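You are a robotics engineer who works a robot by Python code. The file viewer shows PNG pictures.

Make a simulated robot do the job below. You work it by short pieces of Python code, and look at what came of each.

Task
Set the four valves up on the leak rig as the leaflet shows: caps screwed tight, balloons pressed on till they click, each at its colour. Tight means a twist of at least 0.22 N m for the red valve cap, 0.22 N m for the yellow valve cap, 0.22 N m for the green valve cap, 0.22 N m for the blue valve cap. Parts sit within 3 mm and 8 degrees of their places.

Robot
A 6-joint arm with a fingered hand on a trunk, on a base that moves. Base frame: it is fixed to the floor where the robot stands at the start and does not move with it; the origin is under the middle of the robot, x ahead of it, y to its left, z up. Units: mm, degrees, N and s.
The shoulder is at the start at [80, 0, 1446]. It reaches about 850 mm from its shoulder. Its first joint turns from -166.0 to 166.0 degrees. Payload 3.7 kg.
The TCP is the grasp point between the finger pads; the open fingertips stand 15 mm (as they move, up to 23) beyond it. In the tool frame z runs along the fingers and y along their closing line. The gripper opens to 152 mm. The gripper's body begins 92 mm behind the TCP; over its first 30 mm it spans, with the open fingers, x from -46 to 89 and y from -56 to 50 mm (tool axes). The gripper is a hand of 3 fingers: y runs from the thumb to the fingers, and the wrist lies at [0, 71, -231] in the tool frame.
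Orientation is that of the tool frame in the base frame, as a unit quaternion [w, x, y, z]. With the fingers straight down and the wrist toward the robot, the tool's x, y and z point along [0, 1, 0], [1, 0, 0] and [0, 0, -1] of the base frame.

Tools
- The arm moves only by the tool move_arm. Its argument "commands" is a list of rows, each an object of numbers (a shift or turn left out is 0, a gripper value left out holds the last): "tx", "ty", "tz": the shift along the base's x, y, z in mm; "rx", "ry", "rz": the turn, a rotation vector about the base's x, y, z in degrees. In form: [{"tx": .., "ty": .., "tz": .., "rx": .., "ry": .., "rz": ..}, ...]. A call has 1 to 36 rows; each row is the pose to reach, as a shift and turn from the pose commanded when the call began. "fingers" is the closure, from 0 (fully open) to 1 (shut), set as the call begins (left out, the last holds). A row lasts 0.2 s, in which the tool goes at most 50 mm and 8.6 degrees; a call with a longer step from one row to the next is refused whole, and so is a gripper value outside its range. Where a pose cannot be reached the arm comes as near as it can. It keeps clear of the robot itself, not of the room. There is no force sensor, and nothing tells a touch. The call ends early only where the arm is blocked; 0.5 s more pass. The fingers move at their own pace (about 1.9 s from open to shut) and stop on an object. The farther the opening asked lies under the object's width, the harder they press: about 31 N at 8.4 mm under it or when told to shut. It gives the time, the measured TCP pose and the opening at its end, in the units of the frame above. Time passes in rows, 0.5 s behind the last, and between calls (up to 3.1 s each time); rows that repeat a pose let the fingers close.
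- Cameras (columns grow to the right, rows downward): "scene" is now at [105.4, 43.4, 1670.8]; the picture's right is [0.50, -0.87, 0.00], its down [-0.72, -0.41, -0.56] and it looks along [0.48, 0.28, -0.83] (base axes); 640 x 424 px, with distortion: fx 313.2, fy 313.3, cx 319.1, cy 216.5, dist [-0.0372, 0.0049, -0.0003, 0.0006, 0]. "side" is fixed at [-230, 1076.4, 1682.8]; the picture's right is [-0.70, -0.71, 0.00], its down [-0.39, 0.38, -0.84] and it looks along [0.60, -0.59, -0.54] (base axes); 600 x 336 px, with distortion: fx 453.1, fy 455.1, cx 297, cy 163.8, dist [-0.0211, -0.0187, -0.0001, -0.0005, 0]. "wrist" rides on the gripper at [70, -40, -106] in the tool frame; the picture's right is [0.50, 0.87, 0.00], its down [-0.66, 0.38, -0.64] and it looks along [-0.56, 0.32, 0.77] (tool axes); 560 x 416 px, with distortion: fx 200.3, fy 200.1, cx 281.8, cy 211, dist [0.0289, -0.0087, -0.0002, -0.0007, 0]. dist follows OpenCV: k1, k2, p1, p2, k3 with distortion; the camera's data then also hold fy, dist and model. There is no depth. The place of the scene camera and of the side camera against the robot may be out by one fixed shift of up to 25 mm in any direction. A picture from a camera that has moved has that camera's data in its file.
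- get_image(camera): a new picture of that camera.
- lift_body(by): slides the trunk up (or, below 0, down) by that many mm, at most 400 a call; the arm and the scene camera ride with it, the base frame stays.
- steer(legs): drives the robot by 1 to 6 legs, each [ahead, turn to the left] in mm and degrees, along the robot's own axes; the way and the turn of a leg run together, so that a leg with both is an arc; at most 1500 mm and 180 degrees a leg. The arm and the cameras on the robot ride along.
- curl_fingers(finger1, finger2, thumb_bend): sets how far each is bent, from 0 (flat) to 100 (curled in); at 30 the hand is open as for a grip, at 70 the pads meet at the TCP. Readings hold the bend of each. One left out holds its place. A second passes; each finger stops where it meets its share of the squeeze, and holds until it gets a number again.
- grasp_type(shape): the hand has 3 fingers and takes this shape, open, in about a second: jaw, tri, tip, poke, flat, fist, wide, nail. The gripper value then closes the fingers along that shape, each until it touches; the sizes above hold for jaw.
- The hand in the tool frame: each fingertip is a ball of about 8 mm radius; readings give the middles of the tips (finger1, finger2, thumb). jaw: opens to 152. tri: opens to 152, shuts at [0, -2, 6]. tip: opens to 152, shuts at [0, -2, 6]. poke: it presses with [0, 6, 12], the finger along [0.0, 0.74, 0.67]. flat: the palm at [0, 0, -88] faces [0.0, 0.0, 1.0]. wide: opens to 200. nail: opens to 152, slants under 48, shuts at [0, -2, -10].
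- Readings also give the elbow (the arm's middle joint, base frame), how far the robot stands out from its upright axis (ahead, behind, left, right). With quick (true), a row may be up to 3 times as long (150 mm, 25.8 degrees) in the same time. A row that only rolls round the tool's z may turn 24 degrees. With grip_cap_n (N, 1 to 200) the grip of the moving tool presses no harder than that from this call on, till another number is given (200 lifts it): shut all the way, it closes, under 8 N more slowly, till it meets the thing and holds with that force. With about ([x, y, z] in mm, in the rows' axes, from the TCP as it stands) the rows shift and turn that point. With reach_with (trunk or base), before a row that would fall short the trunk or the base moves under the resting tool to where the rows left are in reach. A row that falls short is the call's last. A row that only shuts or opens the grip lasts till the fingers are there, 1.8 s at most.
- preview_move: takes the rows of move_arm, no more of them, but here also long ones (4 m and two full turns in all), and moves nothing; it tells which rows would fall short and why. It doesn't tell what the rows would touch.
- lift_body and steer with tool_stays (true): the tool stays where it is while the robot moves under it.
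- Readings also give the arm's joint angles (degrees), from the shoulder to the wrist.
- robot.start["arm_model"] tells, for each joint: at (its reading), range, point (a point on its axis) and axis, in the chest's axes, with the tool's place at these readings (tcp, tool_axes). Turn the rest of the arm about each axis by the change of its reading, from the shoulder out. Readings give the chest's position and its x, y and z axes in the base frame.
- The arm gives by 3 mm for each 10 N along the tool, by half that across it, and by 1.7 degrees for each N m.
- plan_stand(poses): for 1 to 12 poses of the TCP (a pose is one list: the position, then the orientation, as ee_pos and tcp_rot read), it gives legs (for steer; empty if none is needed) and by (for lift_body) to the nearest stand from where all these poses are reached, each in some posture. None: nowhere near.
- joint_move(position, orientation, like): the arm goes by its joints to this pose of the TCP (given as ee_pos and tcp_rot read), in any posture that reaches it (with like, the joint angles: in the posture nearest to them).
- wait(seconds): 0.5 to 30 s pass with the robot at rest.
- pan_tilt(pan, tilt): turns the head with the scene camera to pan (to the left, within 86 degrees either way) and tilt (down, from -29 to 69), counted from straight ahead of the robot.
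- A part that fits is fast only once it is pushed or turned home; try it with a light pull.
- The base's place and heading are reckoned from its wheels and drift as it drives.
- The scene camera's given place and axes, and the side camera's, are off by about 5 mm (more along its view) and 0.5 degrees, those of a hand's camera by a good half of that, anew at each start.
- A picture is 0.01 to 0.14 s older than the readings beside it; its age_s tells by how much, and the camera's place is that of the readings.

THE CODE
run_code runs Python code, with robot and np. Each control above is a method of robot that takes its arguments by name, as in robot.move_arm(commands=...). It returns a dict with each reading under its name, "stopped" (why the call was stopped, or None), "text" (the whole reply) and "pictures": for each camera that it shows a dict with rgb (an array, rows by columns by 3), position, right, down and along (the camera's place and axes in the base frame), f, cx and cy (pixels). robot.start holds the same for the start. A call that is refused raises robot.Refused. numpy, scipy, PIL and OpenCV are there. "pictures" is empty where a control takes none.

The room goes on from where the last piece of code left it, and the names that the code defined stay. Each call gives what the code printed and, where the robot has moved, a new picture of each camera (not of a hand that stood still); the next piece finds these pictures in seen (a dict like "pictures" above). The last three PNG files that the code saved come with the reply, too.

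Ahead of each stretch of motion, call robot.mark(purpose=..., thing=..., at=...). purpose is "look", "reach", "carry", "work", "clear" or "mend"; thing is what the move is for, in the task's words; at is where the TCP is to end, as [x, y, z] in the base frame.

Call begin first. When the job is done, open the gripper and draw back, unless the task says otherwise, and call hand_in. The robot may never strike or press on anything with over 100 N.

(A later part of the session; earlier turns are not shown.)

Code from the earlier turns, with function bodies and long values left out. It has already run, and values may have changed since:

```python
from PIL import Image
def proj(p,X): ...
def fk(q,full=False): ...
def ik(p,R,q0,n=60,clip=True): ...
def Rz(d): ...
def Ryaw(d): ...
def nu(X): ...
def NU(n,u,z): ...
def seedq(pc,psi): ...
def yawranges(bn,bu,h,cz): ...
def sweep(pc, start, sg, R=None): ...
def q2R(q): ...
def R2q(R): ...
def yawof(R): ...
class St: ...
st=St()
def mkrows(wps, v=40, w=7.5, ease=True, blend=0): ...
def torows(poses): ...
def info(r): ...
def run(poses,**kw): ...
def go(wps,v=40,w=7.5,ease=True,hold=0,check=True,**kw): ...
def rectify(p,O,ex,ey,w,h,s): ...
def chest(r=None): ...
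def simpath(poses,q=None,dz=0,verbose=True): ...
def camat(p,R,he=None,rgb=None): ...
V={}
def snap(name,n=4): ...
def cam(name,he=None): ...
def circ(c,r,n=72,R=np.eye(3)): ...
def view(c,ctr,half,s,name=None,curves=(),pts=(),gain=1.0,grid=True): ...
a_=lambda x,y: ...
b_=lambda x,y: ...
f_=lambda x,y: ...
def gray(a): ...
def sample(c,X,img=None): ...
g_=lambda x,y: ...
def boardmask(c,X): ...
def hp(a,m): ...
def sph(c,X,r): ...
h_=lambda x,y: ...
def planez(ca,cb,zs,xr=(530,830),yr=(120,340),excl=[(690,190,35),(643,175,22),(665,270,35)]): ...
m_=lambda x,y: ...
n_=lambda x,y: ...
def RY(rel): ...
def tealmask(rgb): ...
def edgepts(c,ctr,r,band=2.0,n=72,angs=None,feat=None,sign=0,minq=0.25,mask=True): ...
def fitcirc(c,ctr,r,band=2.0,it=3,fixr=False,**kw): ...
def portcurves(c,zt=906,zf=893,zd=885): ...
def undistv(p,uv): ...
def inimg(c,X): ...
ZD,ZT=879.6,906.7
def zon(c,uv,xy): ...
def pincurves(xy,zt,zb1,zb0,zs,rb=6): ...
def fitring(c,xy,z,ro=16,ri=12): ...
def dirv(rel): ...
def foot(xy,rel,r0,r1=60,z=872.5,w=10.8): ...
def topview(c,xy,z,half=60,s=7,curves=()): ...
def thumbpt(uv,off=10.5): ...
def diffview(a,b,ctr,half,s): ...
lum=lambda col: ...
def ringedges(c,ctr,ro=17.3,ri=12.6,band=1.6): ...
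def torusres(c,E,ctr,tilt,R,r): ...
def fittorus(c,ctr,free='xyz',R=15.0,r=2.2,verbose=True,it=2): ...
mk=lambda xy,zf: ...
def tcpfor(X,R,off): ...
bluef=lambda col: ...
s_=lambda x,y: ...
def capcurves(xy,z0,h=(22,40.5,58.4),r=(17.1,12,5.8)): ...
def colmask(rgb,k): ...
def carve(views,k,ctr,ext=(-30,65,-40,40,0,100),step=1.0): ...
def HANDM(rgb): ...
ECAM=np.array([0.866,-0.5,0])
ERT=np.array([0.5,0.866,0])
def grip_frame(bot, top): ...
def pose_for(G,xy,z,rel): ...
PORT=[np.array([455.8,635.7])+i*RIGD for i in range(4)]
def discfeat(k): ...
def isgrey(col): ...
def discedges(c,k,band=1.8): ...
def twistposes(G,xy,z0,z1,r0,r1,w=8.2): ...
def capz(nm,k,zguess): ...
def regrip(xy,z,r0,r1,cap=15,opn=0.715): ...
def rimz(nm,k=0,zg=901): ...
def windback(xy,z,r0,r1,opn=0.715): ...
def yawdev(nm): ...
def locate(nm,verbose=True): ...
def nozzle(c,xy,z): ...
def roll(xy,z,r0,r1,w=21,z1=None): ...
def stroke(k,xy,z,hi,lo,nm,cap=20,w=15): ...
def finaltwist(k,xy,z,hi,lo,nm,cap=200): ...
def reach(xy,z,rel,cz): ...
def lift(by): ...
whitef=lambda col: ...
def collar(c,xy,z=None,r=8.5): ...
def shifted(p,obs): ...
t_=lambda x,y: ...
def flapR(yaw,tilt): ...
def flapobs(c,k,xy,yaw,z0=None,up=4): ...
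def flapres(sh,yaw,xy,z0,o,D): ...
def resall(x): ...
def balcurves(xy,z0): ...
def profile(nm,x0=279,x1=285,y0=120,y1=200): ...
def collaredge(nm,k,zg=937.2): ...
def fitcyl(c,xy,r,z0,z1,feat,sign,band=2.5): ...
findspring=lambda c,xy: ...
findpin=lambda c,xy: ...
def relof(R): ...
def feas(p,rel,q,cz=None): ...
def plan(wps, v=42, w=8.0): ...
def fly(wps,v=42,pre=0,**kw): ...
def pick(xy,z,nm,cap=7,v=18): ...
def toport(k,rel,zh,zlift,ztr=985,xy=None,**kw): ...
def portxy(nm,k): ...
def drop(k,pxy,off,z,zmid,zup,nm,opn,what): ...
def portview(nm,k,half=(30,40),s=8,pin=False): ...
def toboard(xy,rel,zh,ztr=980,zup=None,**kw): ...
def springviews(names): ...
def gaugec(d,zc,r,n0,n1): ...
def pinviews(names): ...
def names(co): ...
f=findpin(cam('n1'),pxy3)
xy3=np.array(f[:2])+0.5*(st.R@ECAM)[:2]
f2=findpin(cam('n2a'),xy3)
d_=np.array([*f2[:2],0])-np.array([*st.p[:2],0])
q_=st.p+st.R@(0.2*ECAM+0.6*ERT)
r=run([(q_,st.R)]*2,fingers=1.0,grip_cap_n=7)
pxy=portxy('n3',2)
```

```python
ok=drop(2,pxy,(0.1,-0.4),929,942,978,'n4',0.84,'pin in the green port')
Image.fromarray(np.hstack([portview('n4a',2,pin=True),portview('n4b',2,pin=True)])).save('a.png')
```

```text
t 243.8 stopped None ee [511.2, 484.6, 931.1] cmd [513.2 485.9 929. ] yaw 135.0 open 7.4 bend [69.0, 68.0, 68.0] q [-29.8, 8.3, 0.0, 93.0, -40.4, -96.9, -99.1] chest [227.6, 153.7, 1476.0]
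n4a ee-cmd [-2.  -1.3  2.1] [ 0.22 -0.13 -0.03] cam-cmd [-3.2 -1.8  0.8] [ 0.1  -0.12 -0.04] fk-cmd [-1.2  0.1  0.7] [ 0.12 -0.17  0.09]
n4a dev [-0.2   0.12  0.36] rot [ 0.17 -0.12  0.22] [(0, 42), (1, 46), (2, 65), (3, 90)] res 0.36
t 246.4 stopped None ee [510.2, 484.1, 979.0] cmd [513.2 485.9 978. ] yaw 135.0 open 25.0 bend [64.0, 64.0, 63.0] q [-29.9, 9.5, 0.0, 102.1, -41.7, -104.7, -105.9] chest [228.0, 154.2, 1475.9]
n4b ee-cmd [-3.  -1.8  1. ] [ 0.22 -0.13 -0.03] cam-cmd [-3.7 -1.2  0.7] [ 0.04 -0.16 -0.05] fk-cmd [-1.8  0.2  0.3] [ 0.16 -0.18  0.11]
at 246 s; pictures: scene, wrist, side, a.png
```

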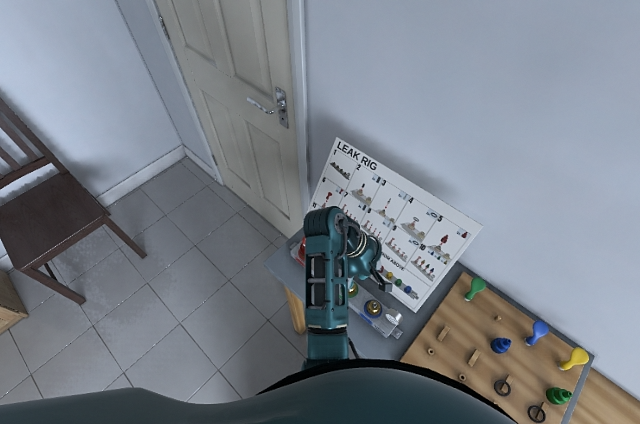

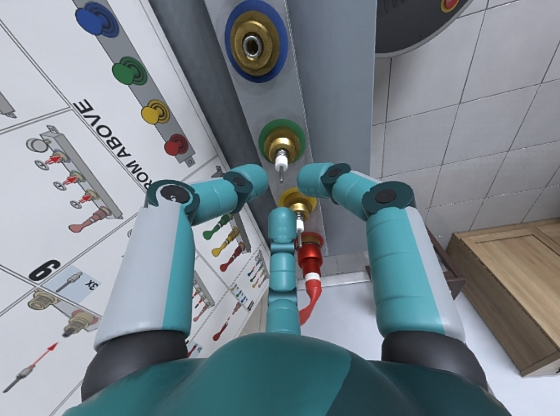

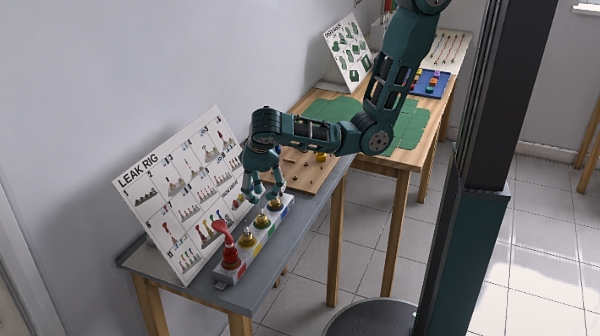

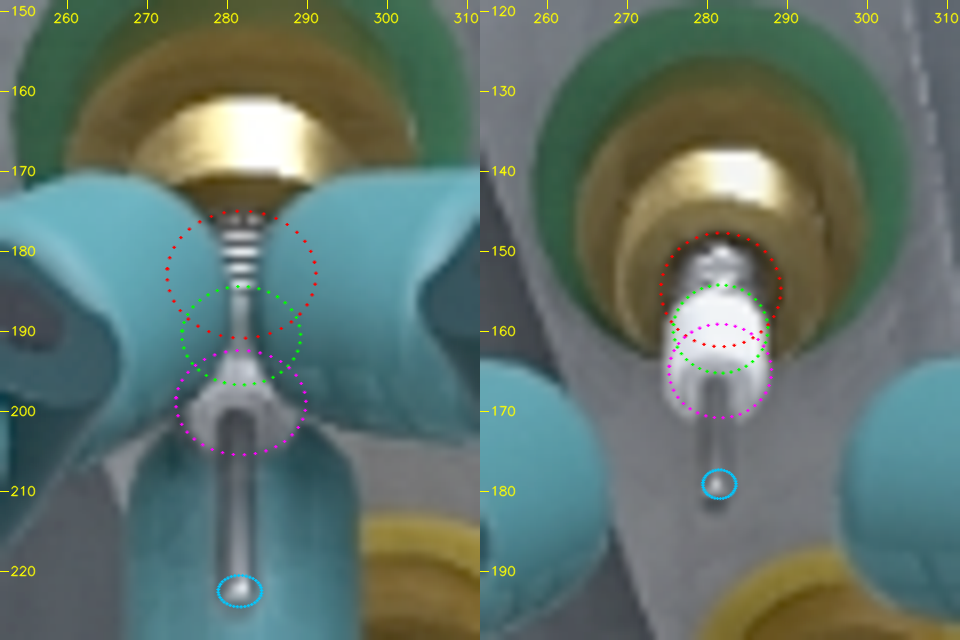

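```python
pxy4=NU(665,-249,0)[:2]
g_=findpin(cam('n2a'),pxy4); print(nu([*g_[:2],0]))
if np.linalg.norm(g_[:2]-pxy4)<5: pxy4=np.array(g_[:2])
robot.mark(purpose='reach',thing='pin for the blue port',at=[float(pxy4[0]),float(pxy4[1]),886.5])
toboard(pxy4,115,922); snap('o1')
f=findpin(cam('o1'),pxy4); print(f)
```

```text
cyl [709.58  14.46] r 5.44 47 res 0.06
[ 665.01  -247.937    0.   ]
rows 15 [135, 134, 132, 130, 128, 126, 124, 123, 121, 119, 117, 116, 115, 115, 115]
t 249.8 stopped None ee [706.9, 13.3, 923.2] cmd [709.6  14.5 922. ] yaw 114.9 open 25.1 bend [64.0, 64.0, 63.0] q [55.2, 15.2, 0.0, 81.9, -16.5, -60.4, -153.9] chest [228.0, 154.1, 1476.0]
o1 ee-cmd [-2.7 -1.2  1.2] [ 0.15 -0.06 -0.1 ] cam-cmd [-2.9 -1.4  0.2] [ 0.02  0.01 -0.11] fk-cmd [-0.8  0.2  0.8] [ 0.04 -0.03 -0.08]
  cyl [710.47  11.96] r 5.27 52 res 0.10
[710.469  11.956]
at 250 s; pictures: scene, wrist, side
```

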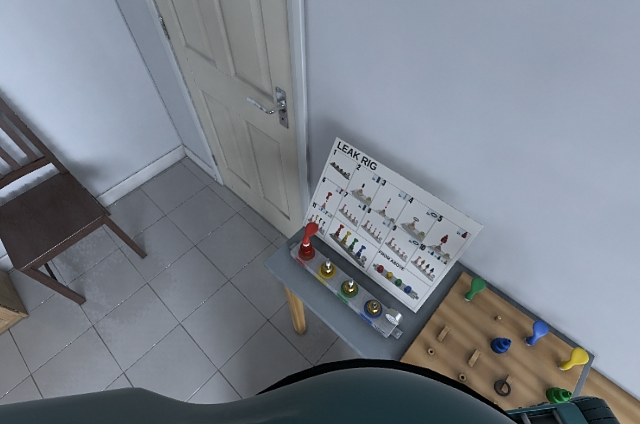

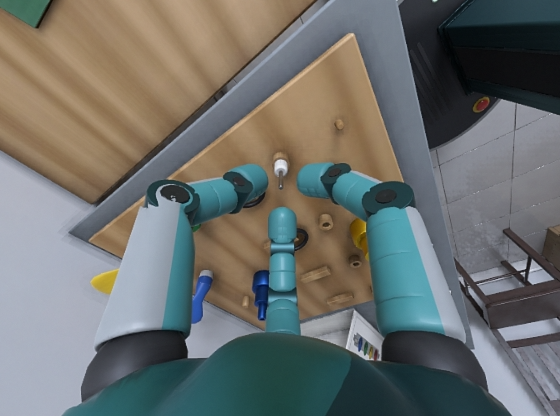

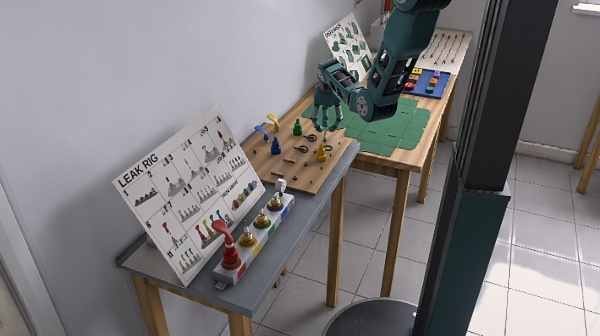

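```python
xy4=np.array(f[:2])+(st.R@(0.5*ECAM+0.4*ERT))[:2]
go([([*xy4,886.5],st.R)],v=18); snap('o2a',3)
f2=findpin(cam('o2a'),xy4); d_=np.array([*f2[:2],0])-np.array([*st.p[:2],0]); oc,orr=d_@st.R@ECAM,d_@st.R@ERT; print('off cam/right',oc.round(2),orr.round(2))
if abs(oc)<1.5 and abs(orr)<1.5:
    q_=st.p+st.R@((oc+0.2)*ECAM+0.8*orr*ERT)
    r=run([(q_,st.R)]*2,fingers=1.0,grip_cap_n=7); snap('o2b',3); print(r['fingertips'])
    pinviews(['o2a','o2b'])
else: pinviews(['o2a'])
```

```text
t 250.9 stopped None ee [707.5, 10.1, 886.8] cmd [710.   11.6 886.5] yaw 114.9 open 25.1 bend [64.0, 64.0, 63.0] q [55.7, 16.1, 0.0, 72.7, -17.7, -52.3, -151.6] chest [228.1, 154.1, 1476.0]
o2a ee-cmd [-2.5 -1.5  0.3] [ 0.15 -0.06 -0.1 ] cam-cmd [-2.9 -2.   0.9] [ 0.04  0.02 -0.17] fk-cmd [-0.5 -0.5  0.1] [ 0.09 -0.06 -0.03]
  cyl [710.19  13.46] r 5.51 43 res 0.09
off cam/right -1.89 0.22
at 251 s; pictures: scene, wrist, side, a.png
```

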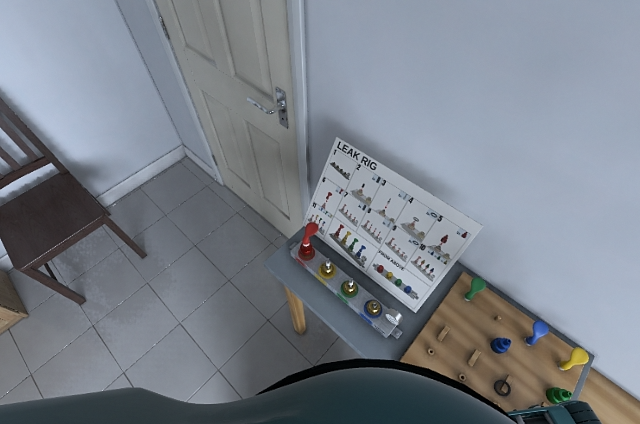

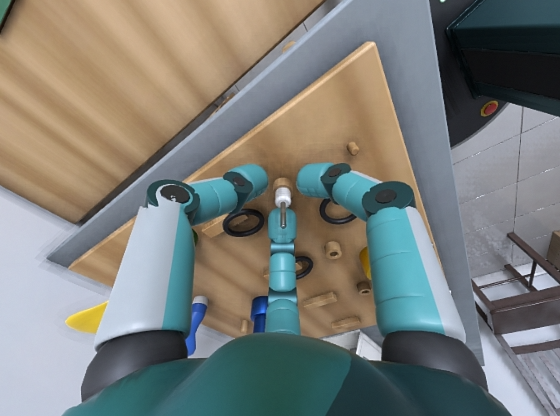

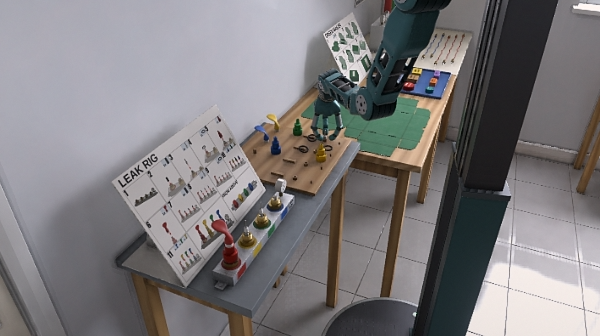

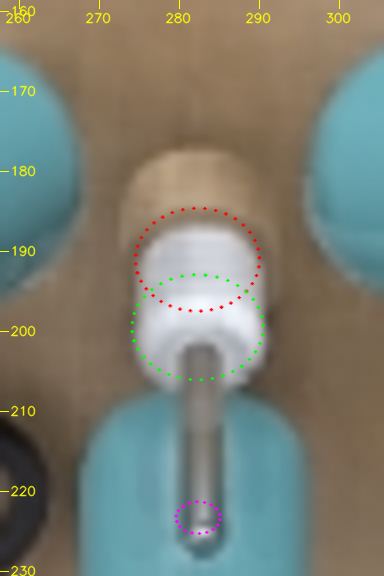

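```python
q_=st.p+st.R@(-1.3*ECAM+0.2*ERT)
r=run([(q_,st.R)]*2,fingers=1.0,grip_cap_n=7); snap('o2b',3); print(r['fingertips'])
pinviews(['o2a','o2b'])
```

```text
t 251.7 stopped None ee [706.6, 11.2, 887.4] cmd [710.1  12.9 886.5] yaw 114.9 open 10.1 bend [68.0, 67.0, 67.0] q [55.5, 15.9, 0.0, 73.0, -17.9, -52.4, -151.3] chest [228.0, 154.1, 1476.0]
o2b ee-cmd [-3.5 -1.7  0.9] [ 0.15 -0.06 -0.1 ] cam-cmd [-3.7 -1.1  0.2] [ 0.07 -0.01 -0.13] fk-cmd [-0.9 -0.5  0.2] [ 0.04 -0.12 -0.08]
[[11.5, 6.3, 6.0], [-11.2, 7.6, 6.0], [-0.3, -12.6, 5.4]]
at 252 s; pictures: scene, wrist, side, a.png
```

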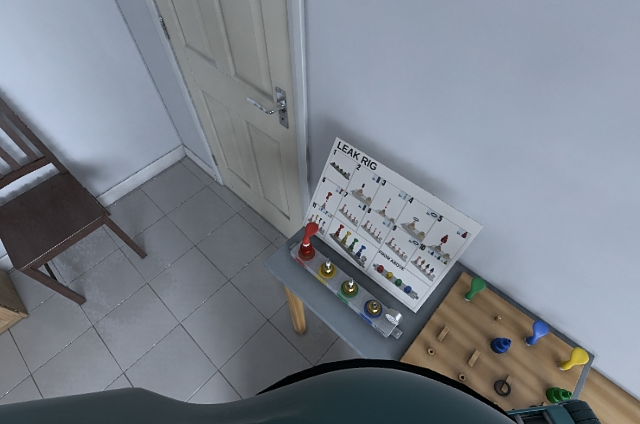

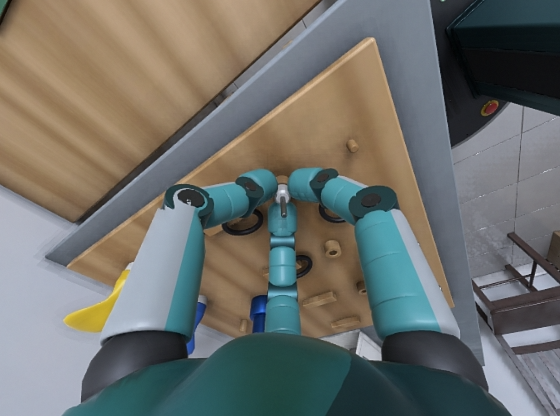

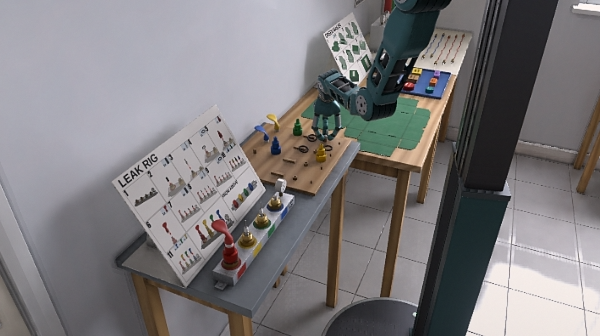

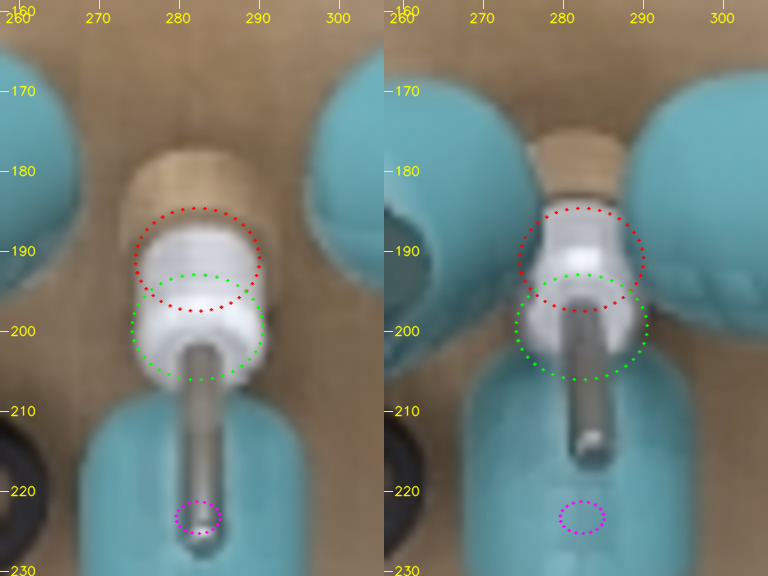

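```python
r=robot.get_image(camera='wrist'); print({k:r[k] for k in r if k in('opening','fingertips','bend','t')})
snap('o2c',3); pinviews(['o2b','o2c'])
```

```text
{}
o2c ee-cmd [-3.5 -1.7  0.9] [ 0.15 -0.06 -0.1 ] cam-cmd [-3.7 -1.1  0.2] [ 0.07 -0.01 -0.13] fk-cmd [-0.9 -0.5  0.2] [ 0.04 -0.12 -0.08]
at 252 s; pictures: a.png
```

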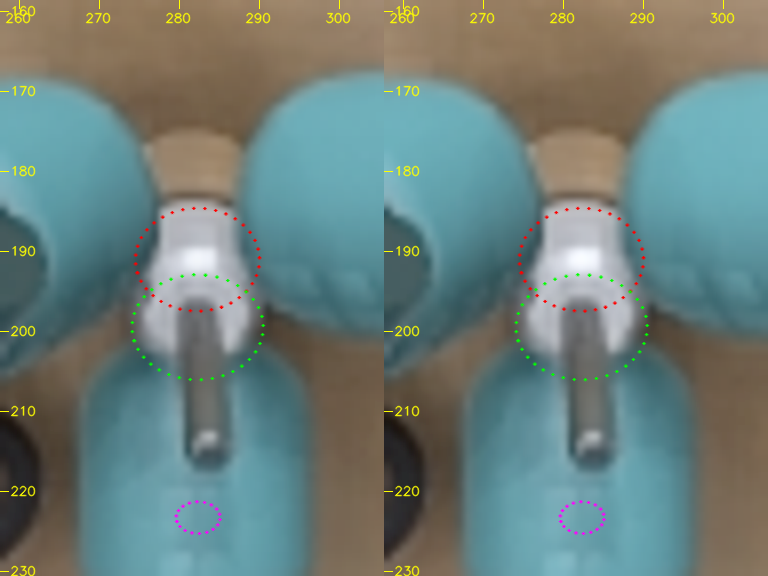

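```python
r=run([(st.p,st.R)]*2,fingers=1.0,grip_cap_n=7); snap('o2d',3); print(r['fingertips']); pinviews(['o2b','o2d'])
```

```text
t 252.3 stopped None ee [706.9, 11.4, 887.3] cmd [710.1  12.9 886.5] yaw 114.9 open 8.7 bend [69.0, 68.0, 68.0] q [55.4, 15.9, 0.0, 73.0, -17.9, -52.5, -151.3] chest [228.3, 154.1, 1475.9]
o2d ee-cmd [-3.2 -1.5  0.8] [ 0.15 -0.06 -0.1 ] cam-cmd [-3.5 -0.9  0.1] [ 0.09  0.02 -0.13] fk-cmd [-0.9  0.4  0. ] [ 0.07 -0.03 -0.01]
[[10.0, 5.5, 5.1], [-11.2, 5.8, 6.5], [-0.6, -11.5, 6.1]]
at 252 s; pictures: scene, wrist, side, a.png
```

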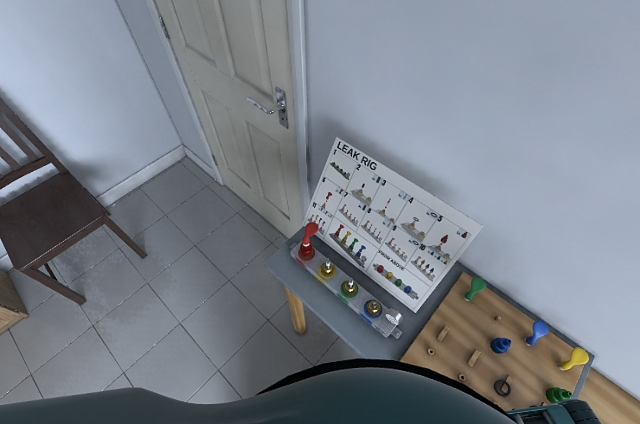

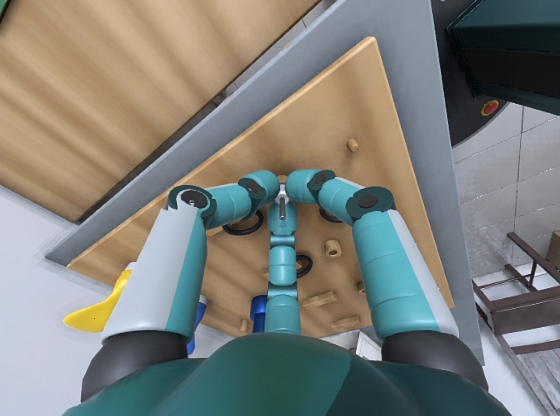

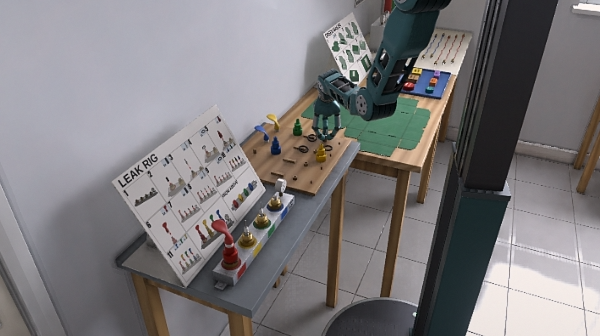

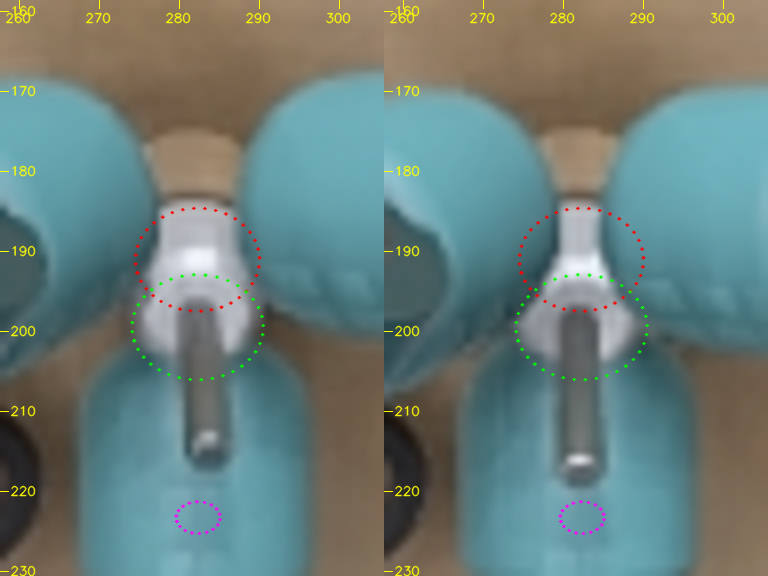

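```python
robot.mark(purpose='carry',thing='pin into the spring of the blue port',at=[float(PORT[3][0]),float(PORT[3][1]),929.])
toport(3,160,957,920); snap('o3'); pxy=portxy('o3',3); pinviews(['o3'])
```

```text
rows 15 [115, 115, 117, 120, 124, 129, 133, 138, 143, 148, 152, 157, 159, 160, 160]
t 255.7 stopped None ee [540.2, 411.1, 958.3] cmd [542.2 411.8 957. ] yaw -200.2 open 9.7 bend [69.0, 68.0, 67.0] q [-15.7, -3.2, 0.0, 112.7, -29.1, -82.0, -134.5] chest [227.8, 153.9, 1476.0]
o3 ee-cmd [-2.  -0.7  1.3] [-0.25  0.24 -0.16] cam-cmd [-2.  -1.7  0.7] [-0.24  0.21 -0.3 ] fk-cmd [-1.4  0.2 -0.4] [-0.22  0.27 -0.16]
o3 dev [-0.64  0.34 -0.51] rot [-0.24  0.22  0.02] [(0, 44), (1, 41), (3, 69)] res 0.33
  port direct [543.077 412.041] by rig [542.84  411.502]
at 256 s; pictures: scene, wrist, side, a.png
```

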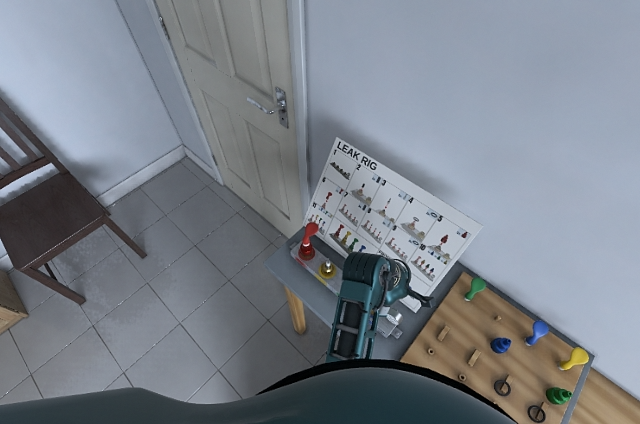

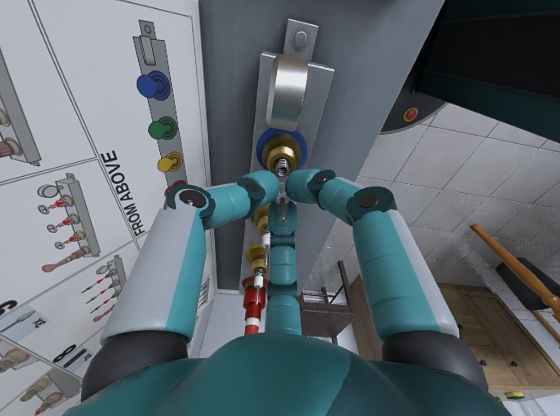

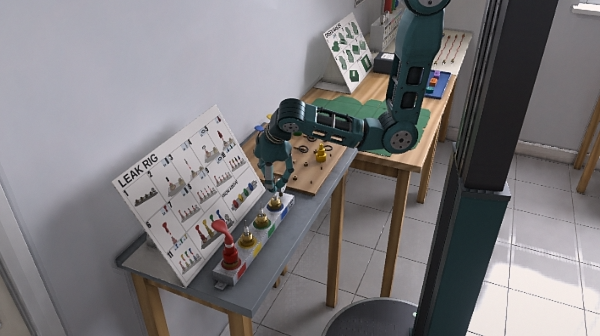

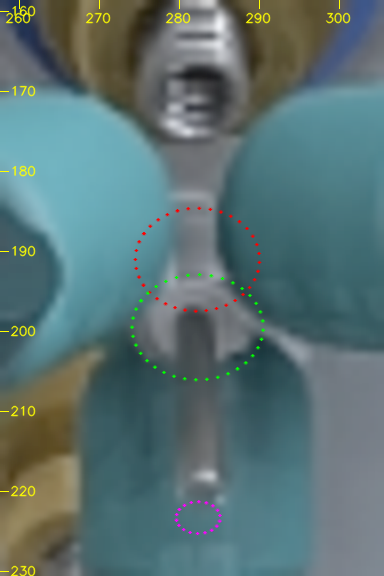

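```python
Gp=grip_frame(1.2*ECAM-0.2*ERT+np.array([0,0,11.5]),3.4*ECAM+0.2*ERT+np.array([0,0,-21.5]))
w=[pose_for(Gp,pxy,931,160),pose_for(Gp,pxy,918.0,160)]
go(w,v=[10,6],w=4); snap('o4a',3); x,c=locate('o4a')
if x[2]<1.8:
    robot.mark(purpose='clear',thing='pin in the blue port',at=[float(pxy[0]),float(pxy[1]),978.])
    pa,Ra=st.p.copy(),st.R.copy()
    run([(pa,Ra)]*3+mkrows([(pa+[0,0,22],Ra),(np.array([*pxy,978.]),RY(160))],v=20,w=5),fingers=0.84); snap('o4b',3)
    Image.fromarray(np.hstack([portview('o4a',3,pin=True),portview('o4b',3,pin=True)])).save('a.png')
else: Image.fromarray(portview('o4a',3,pin=True)).save('a.png')
```

```text
t 257.2 stopped None ee [540.7, 413.1, 935.3] cmd [542.  413.7 929.4] yaw -200.2 open 10.0 bend [69.0, 69.0, 67.0] q [-18.9, -2.4, 0.0, 106.3, -34.0, -79.5, -130.5] chest [226.5, 153.1, 1476.8]
o4a ee-cmd [-1.3 -0.6  5.9] [ 0.23 -0.26 -0.14] cam-cmd [-2.6  0.6  5.6] [ 0.13 -0.13 -0.18] fk-cmd [-0.5  1.9  5.5] [ 0.14 -0.2  -0.15]
o4a dev [-0.53  1.53  4.32] rot [ 0.18 -0.2  -0.03] [(0, 40), (1, 43), (2, 37), (3, 66)] res 0.38
at 257 s; pictures: scene, wrist, side, a.png
```

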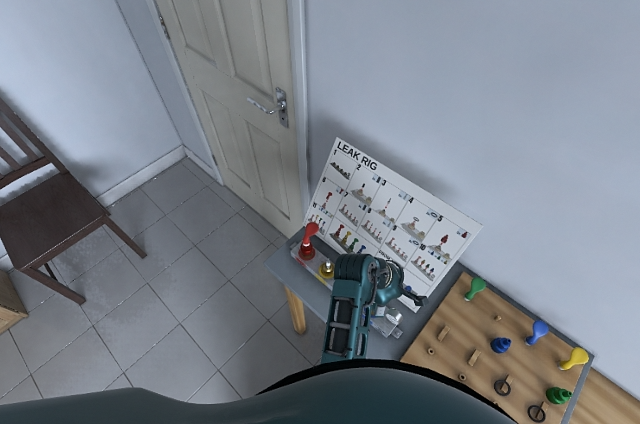

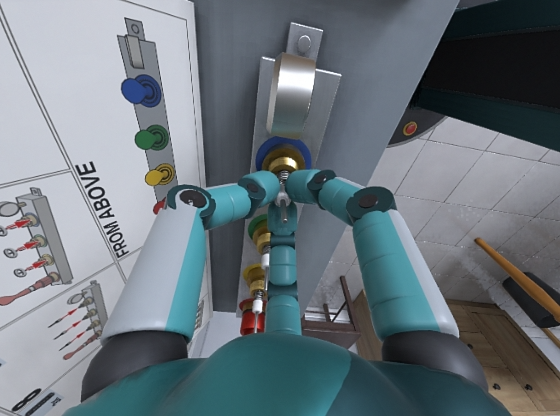

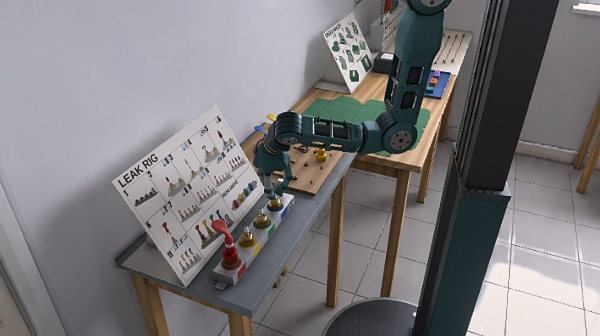

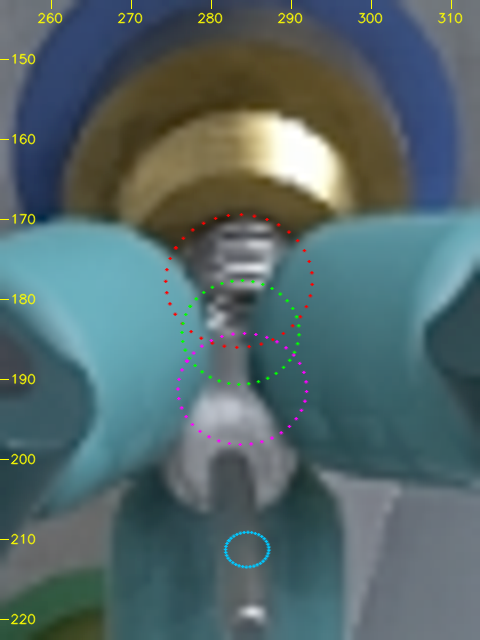

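```python
snap('o4c',6)
x,c=locate('o4c')
a=view(c,(282,190),(22,36),12,gain=1.5)
x3,c3=locate('o3')
b=view(c3,(282,180),(22,36),12,gain=1.5,curves=[circ([*PORT[3],ZT],7),circ([*PORT[3],916.7],5.3)])
xn,cn=locate('n3')
d=view(cn,(282,180),(22,36),12,gain=1.5,curves=[circ([*PORT[2],ZT],7),circ([*PORT[2],916.7],5.3)])
Image.fromarray(np.hstack([a,b,d])).save('a.png')
print(st.last['fingertips'])
```

```text
o4c ee-cmd [-1.3 -0.6  5.9] [ 0.23 -0.26 -0.14] cam-cmd [-2.6  0.6  5.6] [ 0.13 -0.13 -0.18] fk-cmd [-0.5  1.9  5.5] [ 0.14 -0.2  -0.15]
o4c dev [-0.53  1.52  4.33] rot [ 0.18 -0.19 -0.03] [(0, 39), (1, 43), (2, 36), (3, 67)] res 0.4
o3 dev [-0.64  0.34 -0.51] rot [-0.24  0.22  0.02] [(0, 44), (1, 41), (3, 69)] res 0.33
n3 dev [-0.41  0.36  0.21] rot [ 0.08 -0.08  0.22] [(0, 42), (1, 16), (2, 87), (3, 94)] res 0.3
[[10.1, 5.4, 5.3], [-10.1, 5.9, 4.6], [1.0, -11.0, 5.1]]
at 257 s; pictures: a.png
```

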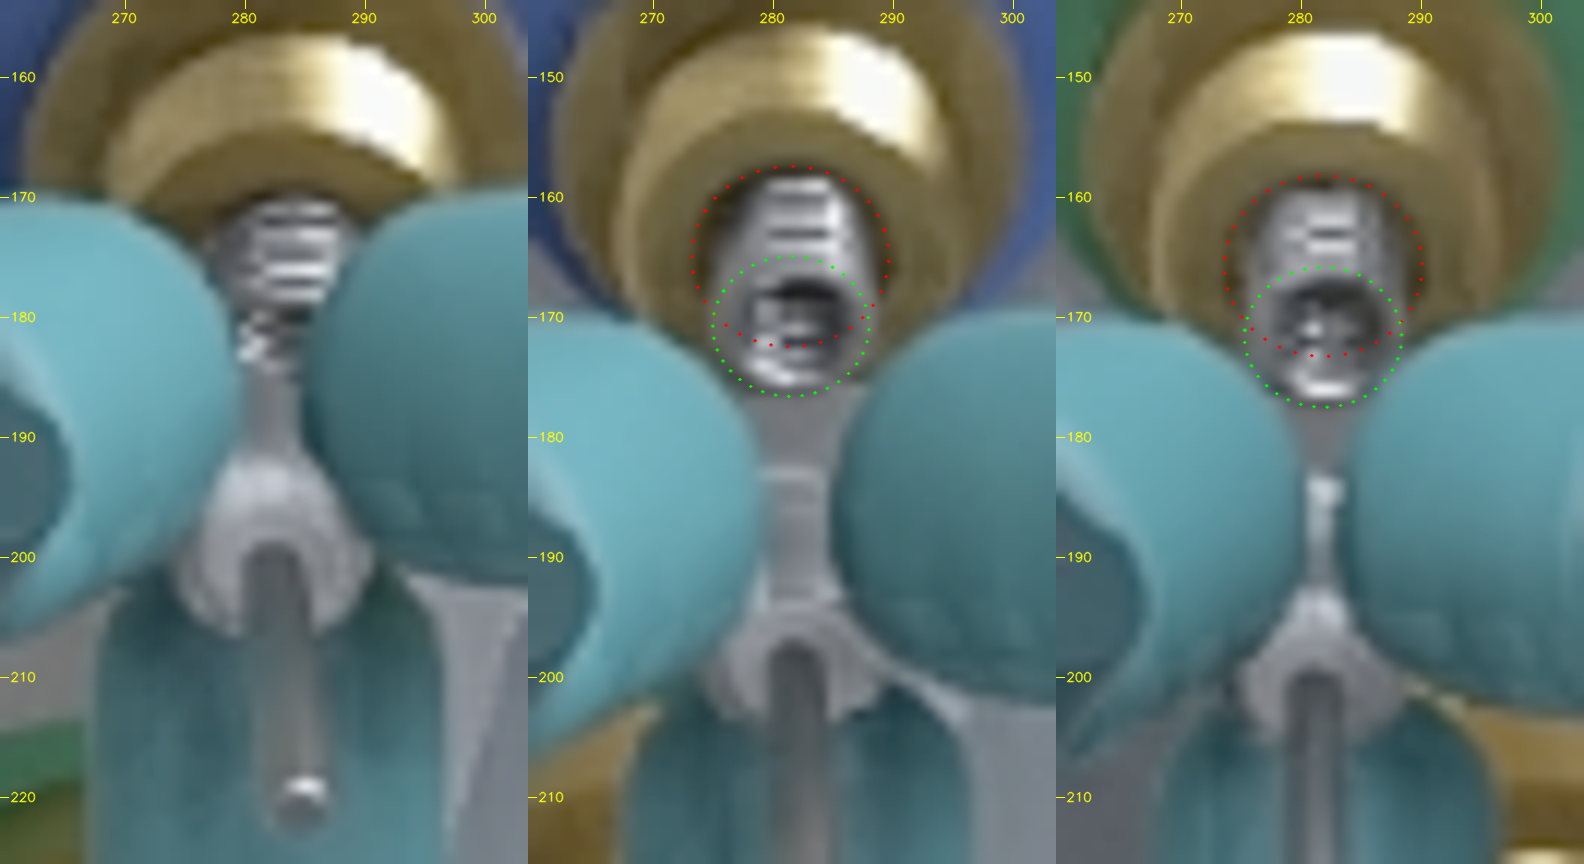

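```python
robot.mark(purpose='mend',thing='pin onto the axis of the blue port spring',at=[float(pxy[0]),float(pxy[1]),929.])
go([(st.p+[0,0,12],st.R)],v=8); snap('o5',6); x,c=locate('o5')
Ra_=c['position']; 
cc=cam('o5'); pxy=portxy('o5',3)
tool=lambda nm,X:V[nm]['p']+np.array(X)@V[nm]['R'].T
def toolcirc(nm,ctr,r): 
    a=np.radians(np.arange(0,360,8)); return tool(nm,np.c_[ctr[0]+r*np.cos(a),ctr[1]+r*np.sin(a),np.full(len(a),ctr[2])])
a=view(c,(282,190),(22,36),12,gain=1.5,curves=[circ([*PORT[3],ZT],7),circ([*PORT[3],916.7],5.3)])
b=view(cc,(282,190),(22,36),12,gain=1.5,curves=[toolcirc('o5',[0,0,11.5],5.5),toolcirc('o5',[0,0,1.5],5.5),toolcirc('o5',[0,0,-21.5],1.6)])
Image.fromarray(np.hstack([a,b])).save('a.png'); print(st.last['fingertips'])
```

```text
t 258.1 stopped None ee [538.6, 412.6, 942.6] cmd [542.  413.7 941.4] yaw -200.3 open 8.6 bend [69.0, 68.0, 67.0] q [-18.8, -2.3, 0.0, 108.0, -33.6, -81.3, -131.8] chest [227.5, 153.2, 1476.1]
o5 ee-cmd [-3.4 -1.1  1.2] [-0.1   0.05 -0.32] cam-cmd [-3.1 -1.7  1.2] [-0.04  0.14 -0.15] fk-cmd [-1.8  0.3  0.6] [-0.09  0.17 -0.14]
o5 dev [-0.95  0.63 -0.02] rot [-0.07  0.09  0.02] [(0, 40), (1, 42), (2, 28), (3, 70)] res 0.39
o5 dev [-0.95  0.63 -0.02] rot [-0.07  0.09  0.02] [(0, 40), (1, 42), (2, 28), (3, 70)] res 0.39
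  port direct [543.302 411.305] by rig [543.154 411.213]
[[10.1, 6.2, 6.3], [-9.4, 5.1, 6.4], [1.0, -11.0, 5.1]]
at 258 s; pictures: scene, wrist, side, a.png
```

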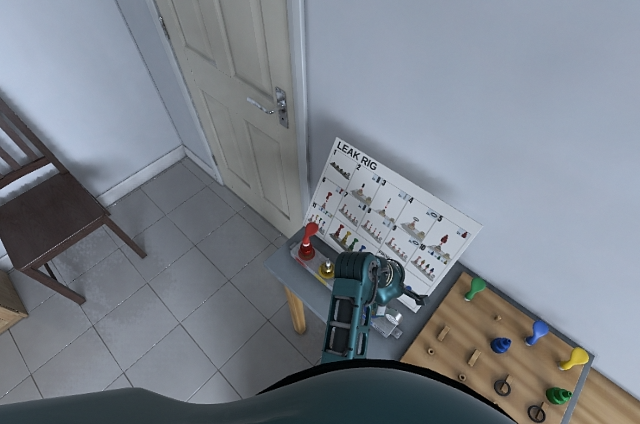

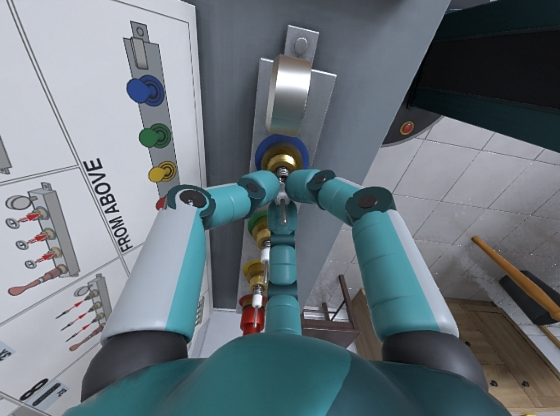

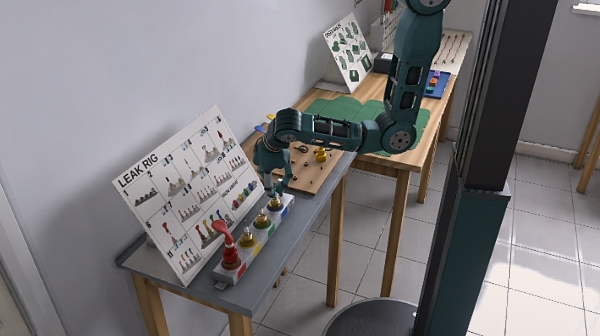

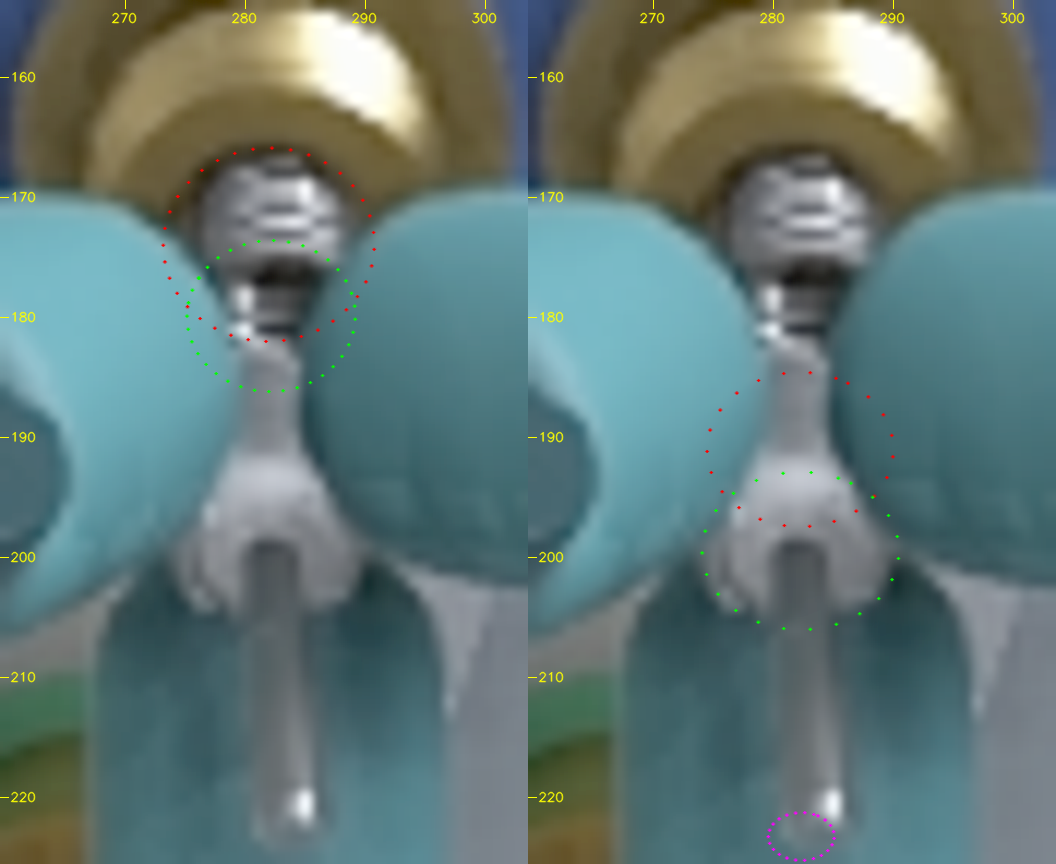

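```python
sp=0.1*ECAM-0.6*ERT+np.array([0,0,17.3])
tipw=st.p+st.R@sp; dxy=np.array([543.2,411.25])-tipw[:2]; print(tipw,dxy,'toward cam',np.r_[dxy,0]@st.R@ECAM,'right',np.r_[dxy,0]@st.R@ERT)
t=st.p[:2]+dxy
go([([*t,938],st.R),([*t,928.3],st.R)],v=[3,4]); snap('o6',4); x,c=locate('o6')
Image.fromarray(portview('o6',3,pin=True)).save('a.png')
```

```text
[542.984 412.82  924.135] [ 0.216 -1.57 ] toward cam 1.4469047751206368 right 0.6384362219830986
t 259.6 stopped None ee [542.0, 410.5, 929.2] cmd [542.2 412.1 928.3] yaw -200.3 open 9.0 bend [69.0, 69.0, 68.0] q [-18.4, -2.7, 0.0, 105.5, -33.8, -78.7, -130.4] chest [227.8, 153.5, 1476.2]
o6 ee-cmd [-0.2 -1.6  0.9] [-0.1   0.05 -0.32] cam-cmd [-1.8 -1.4  0.7] [-0.11  0.12 -0.3 ] fk-cmd [-0.8 -0.1  0.5] [-0.09  0.13 -0.25]
o6 dev [-0.3   0.42 -0.38] rot [-0.1   0.09 -0.02] [(0, 38), (1, 40), (2, 38), (3, 44)] res 0.38
at 260 s; pictures: scene, wrist, side, a.png
```

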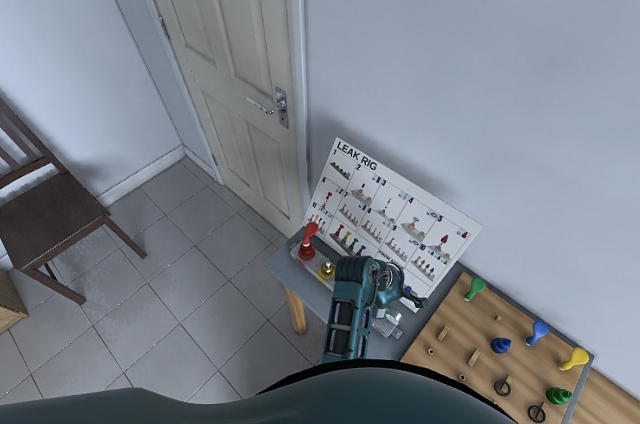

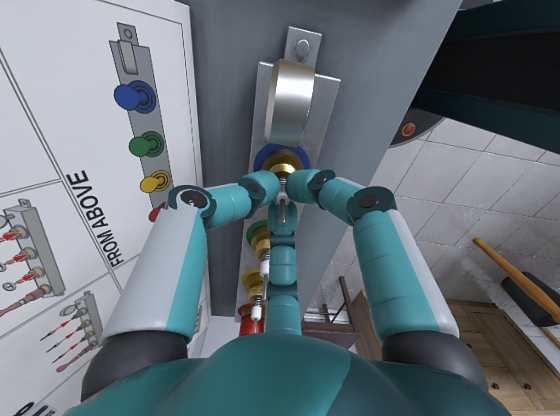

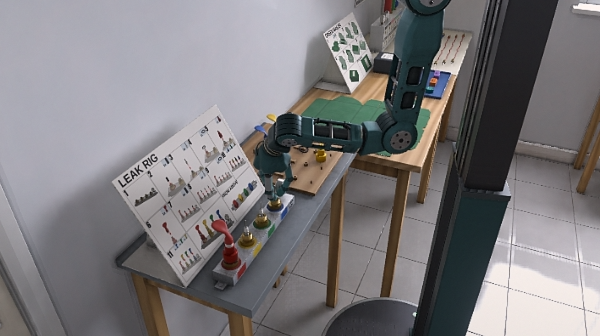

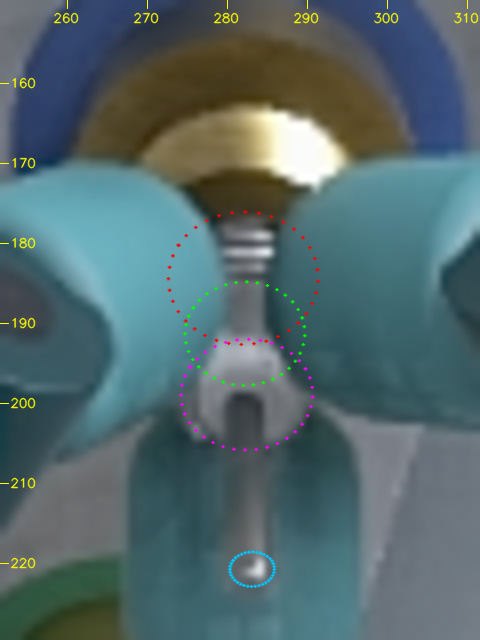

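```python
robot.mark(purpose='clear',thing='pin in the blue port',at=[543.,411.3,978.])
pa,Ra=st.p.copy(),st.R.copy()
run([(pa,Ra)]*3+mkrows([(pa+[0,0,22],Ra),(np.array([543.,411.3,978.]),RY(158))],v=20,w=5),fingers=0.84); snap('o7',3)
Image.fromarray(portview('o7',3,pin=True)).save('a.png')
for nm,(n_,u_) in [('n1',(711,-242)),('n2a',(711,-242)),('n2b',(711,-242)),('o2d',(711,-242)),('m1',(708,-158)),('c1',(708,-158)),('c2',(708,-158)),('s1',(708,-158))]:
    try:
        x=fittorus(cam(nm),NU(n_,u_,871),'xyzab',verbose=False,it=3); print(nm,nu(x[:3]).round(1),x[3:5].round(3))
    except Exception as e: print(nm,e)
for nm in ['n1','n2a']:
    x=fittorus(cam(nm),NU(641,-200,866.5),'xyzab',verbose=False,it=3); print(nm,nu(x[:3]).round(1),x[3:5].round(3))
```

```text
t 262.3 stopped None ee [540.4, 410.8, 979.0] cmd [543.  411.3 978. ] yaw 158.1 open 26.3 bend [64.0, 64.0, 63.0] q [-15.8, -2.2, 0.0, 116.5, -29.6, -87.0, -135.3] chest [228.0, 153.6, 1476.2]
o7 ee-cmd [-2.6 -0.5  1. ] [-0.08  0.41  0.06] cam-cmd [-2.7 -2.4  1.1] [-0.04  0.31 -0.01] fk-cmd [-2.5 -0.2  0.5] [-0.09  0.33  0.1 ]
n1 [ 710.9 -239.8  871.6] [-11.952 -11.934]
n2a [ 710.1 -239.8  871.4] [-11.001 -11.184]
n2b [ 711.3 -240.1  871.2] [-10.253 -11.554]
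o2d [ 714.1 -237.5  866.4] [-15.054 -14.115]
m1 [ 708.3 -157.3  872.8] [ -0.55  -11.673]
c1 [ 710.9 -159.2  874.1] [  5.917 -10.121]
c2 [ 714.1 -165.6  880.7] [ 0.221 -8.971]
s1 [ 554.4  -98.7 1017.9] [-3.664 40.316]
n1 [ 640.1 -200.7  867. ] [  6.92  -15.194]
n2a [ 640.  -200.7  864.9] [ -0.24  -13.284]
at 262 s; pictures: scene, wrist, side, a.png
```

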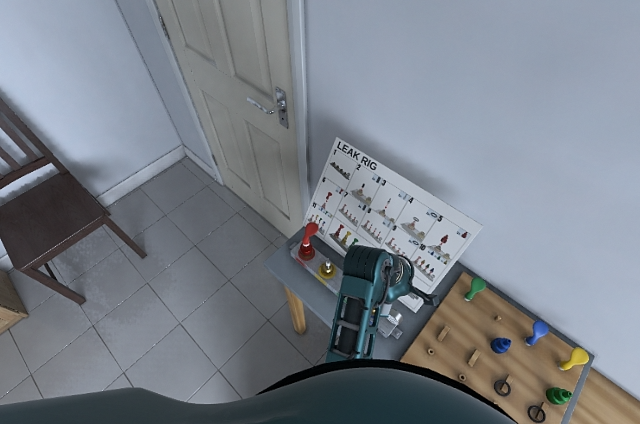

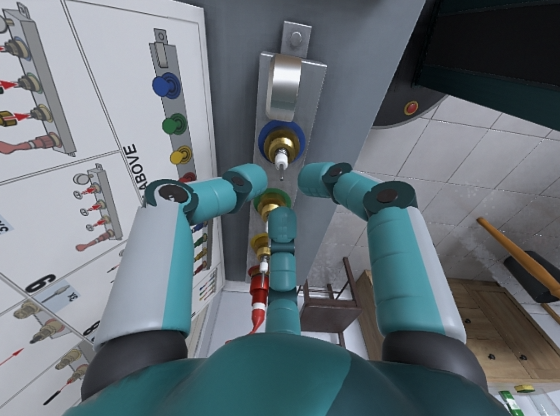

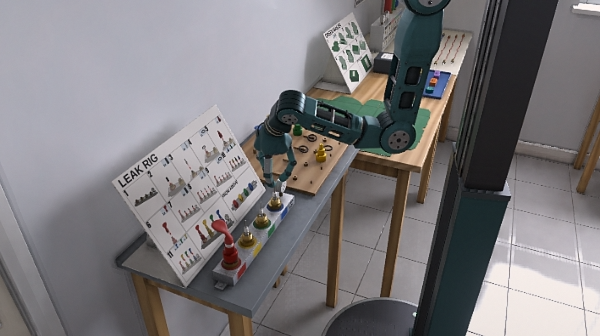

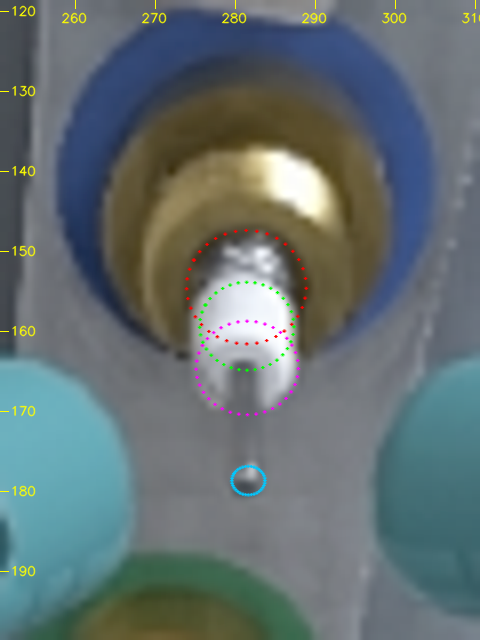

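```python
RN={'r2':(708.5,-157.5,871.5),'r3':(711,-240,871.5),'r4':(640,-200.7,866.5)}
cands={}
for k_,X_ in RN.items():
    X_=NU(*X_); L_=[]
    for nm,v in V.items():
        c=cam(nm); d=np.linalg.norm(c['position']-X_)
        if d<260 and (X_-c['position'])@np.array(c['along'])>50:
            uv=proj(c,X_[None])[0]
            if 25<uv[0]<535 and 20<uv[1]<330: L_.append((nm,uv.round(),round(d)))
    cands[k_]=L_; print(k_,[(a,b.tolist(),d) for a,b,d in L_])
```

```text
r2 [('n1', [244.0, 189.0], 192), ('c1', [390.0, 129.0], 217), ('c2', [433.0, 166.0], 163), ('c3', [433.0, 166.0], 163), ('s1', [178.0, 217.0], 241), ('s2a', [162.0, 242.0], 220), ('s2b', [162.0, 242.0], 220), ('s5', [288.0, 239.0], 239), ('s6a', [288.0, 264.0], 219), ('s6b', [288.0, 264.0], 219), ('s10a', [272.0, 282.0], 248), ('s10b', [272.0, 282.0], 248), ('m1', [176.0, 76.0], 172), ('m2a', [152.0, 86.0], 140), ('m2b', [152.0, 86.0], 140), ('n2a', [239.0, 214.0], 165), ('n2b', [238.0, 215.0], 165), ('o1', [296.0, 242.0], 239), ('o2a', [299.0, 270.0], 220), ('o2b', [298.0, 269.0], 219), ('o2c', [298.0, 269.0], 219), ('o2d', [298.0, 269.0], 219)]
r3 [('n1', [172.0, 102.0], 178), ('s2a', [54.0, 222.0], 256), ('s2b', [54.0, 222.0], 256), ('s5', [219.0, 242.0], 254), ('s6a', [211.0, 268.0], 235), ('s6b', [211.0, 268.0], 235), ('s9', [219.0, 224.0], 232), ('s10a', [211.0, 250.0], 210), ('s10b', [211.0, 250.0], 210), ('n2a', [148.0, 119.0], 147), ('n2b', [147.0, 119.0], 147), ('o1', [248.0, 196.0], 196), ('o2a', [244.0, 224.0], 171), ('o2b', [243.0, 223.0], 170), ('o2c', [243.0, 223.0], 170), ('o2d', [243.0, 223.0], 170)]
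r4 [('h2', [321.0, 291.0], 225), ('n1', [288.0, 104.0], 166), ('c1', [484.0, 21.0], 235), ('s1', [126.0, 141.0], 218), ('s2a', [95.0, 160.0], 194), ('s2b', [95.0, 160.0], 194), ('s5', [243.0, 189.0], 202), ('s6a', [236.0, 213.0], 176), ('s6b', [236.0, 213.0], 176), ('s9', [291.0, 209.0], 214), ('s10a', [293.0, 233.0], 189), ('s10b', [293.0, 233.0], 189), ('n2a', [292.0, 120.0], 131), ('n2b', [290.0, 120.0], 131), ('o1', [332.0, 186.0], 199), ('o2a', [341.0, 212.0], 173), ('o2b', [341.0, 211.0], 172), ('o2c', [341.0, 211.0], 172), ('o2d', [341.0, 211.0], 172)]
at 262 s; pictures: none, as the robot has not moved
```

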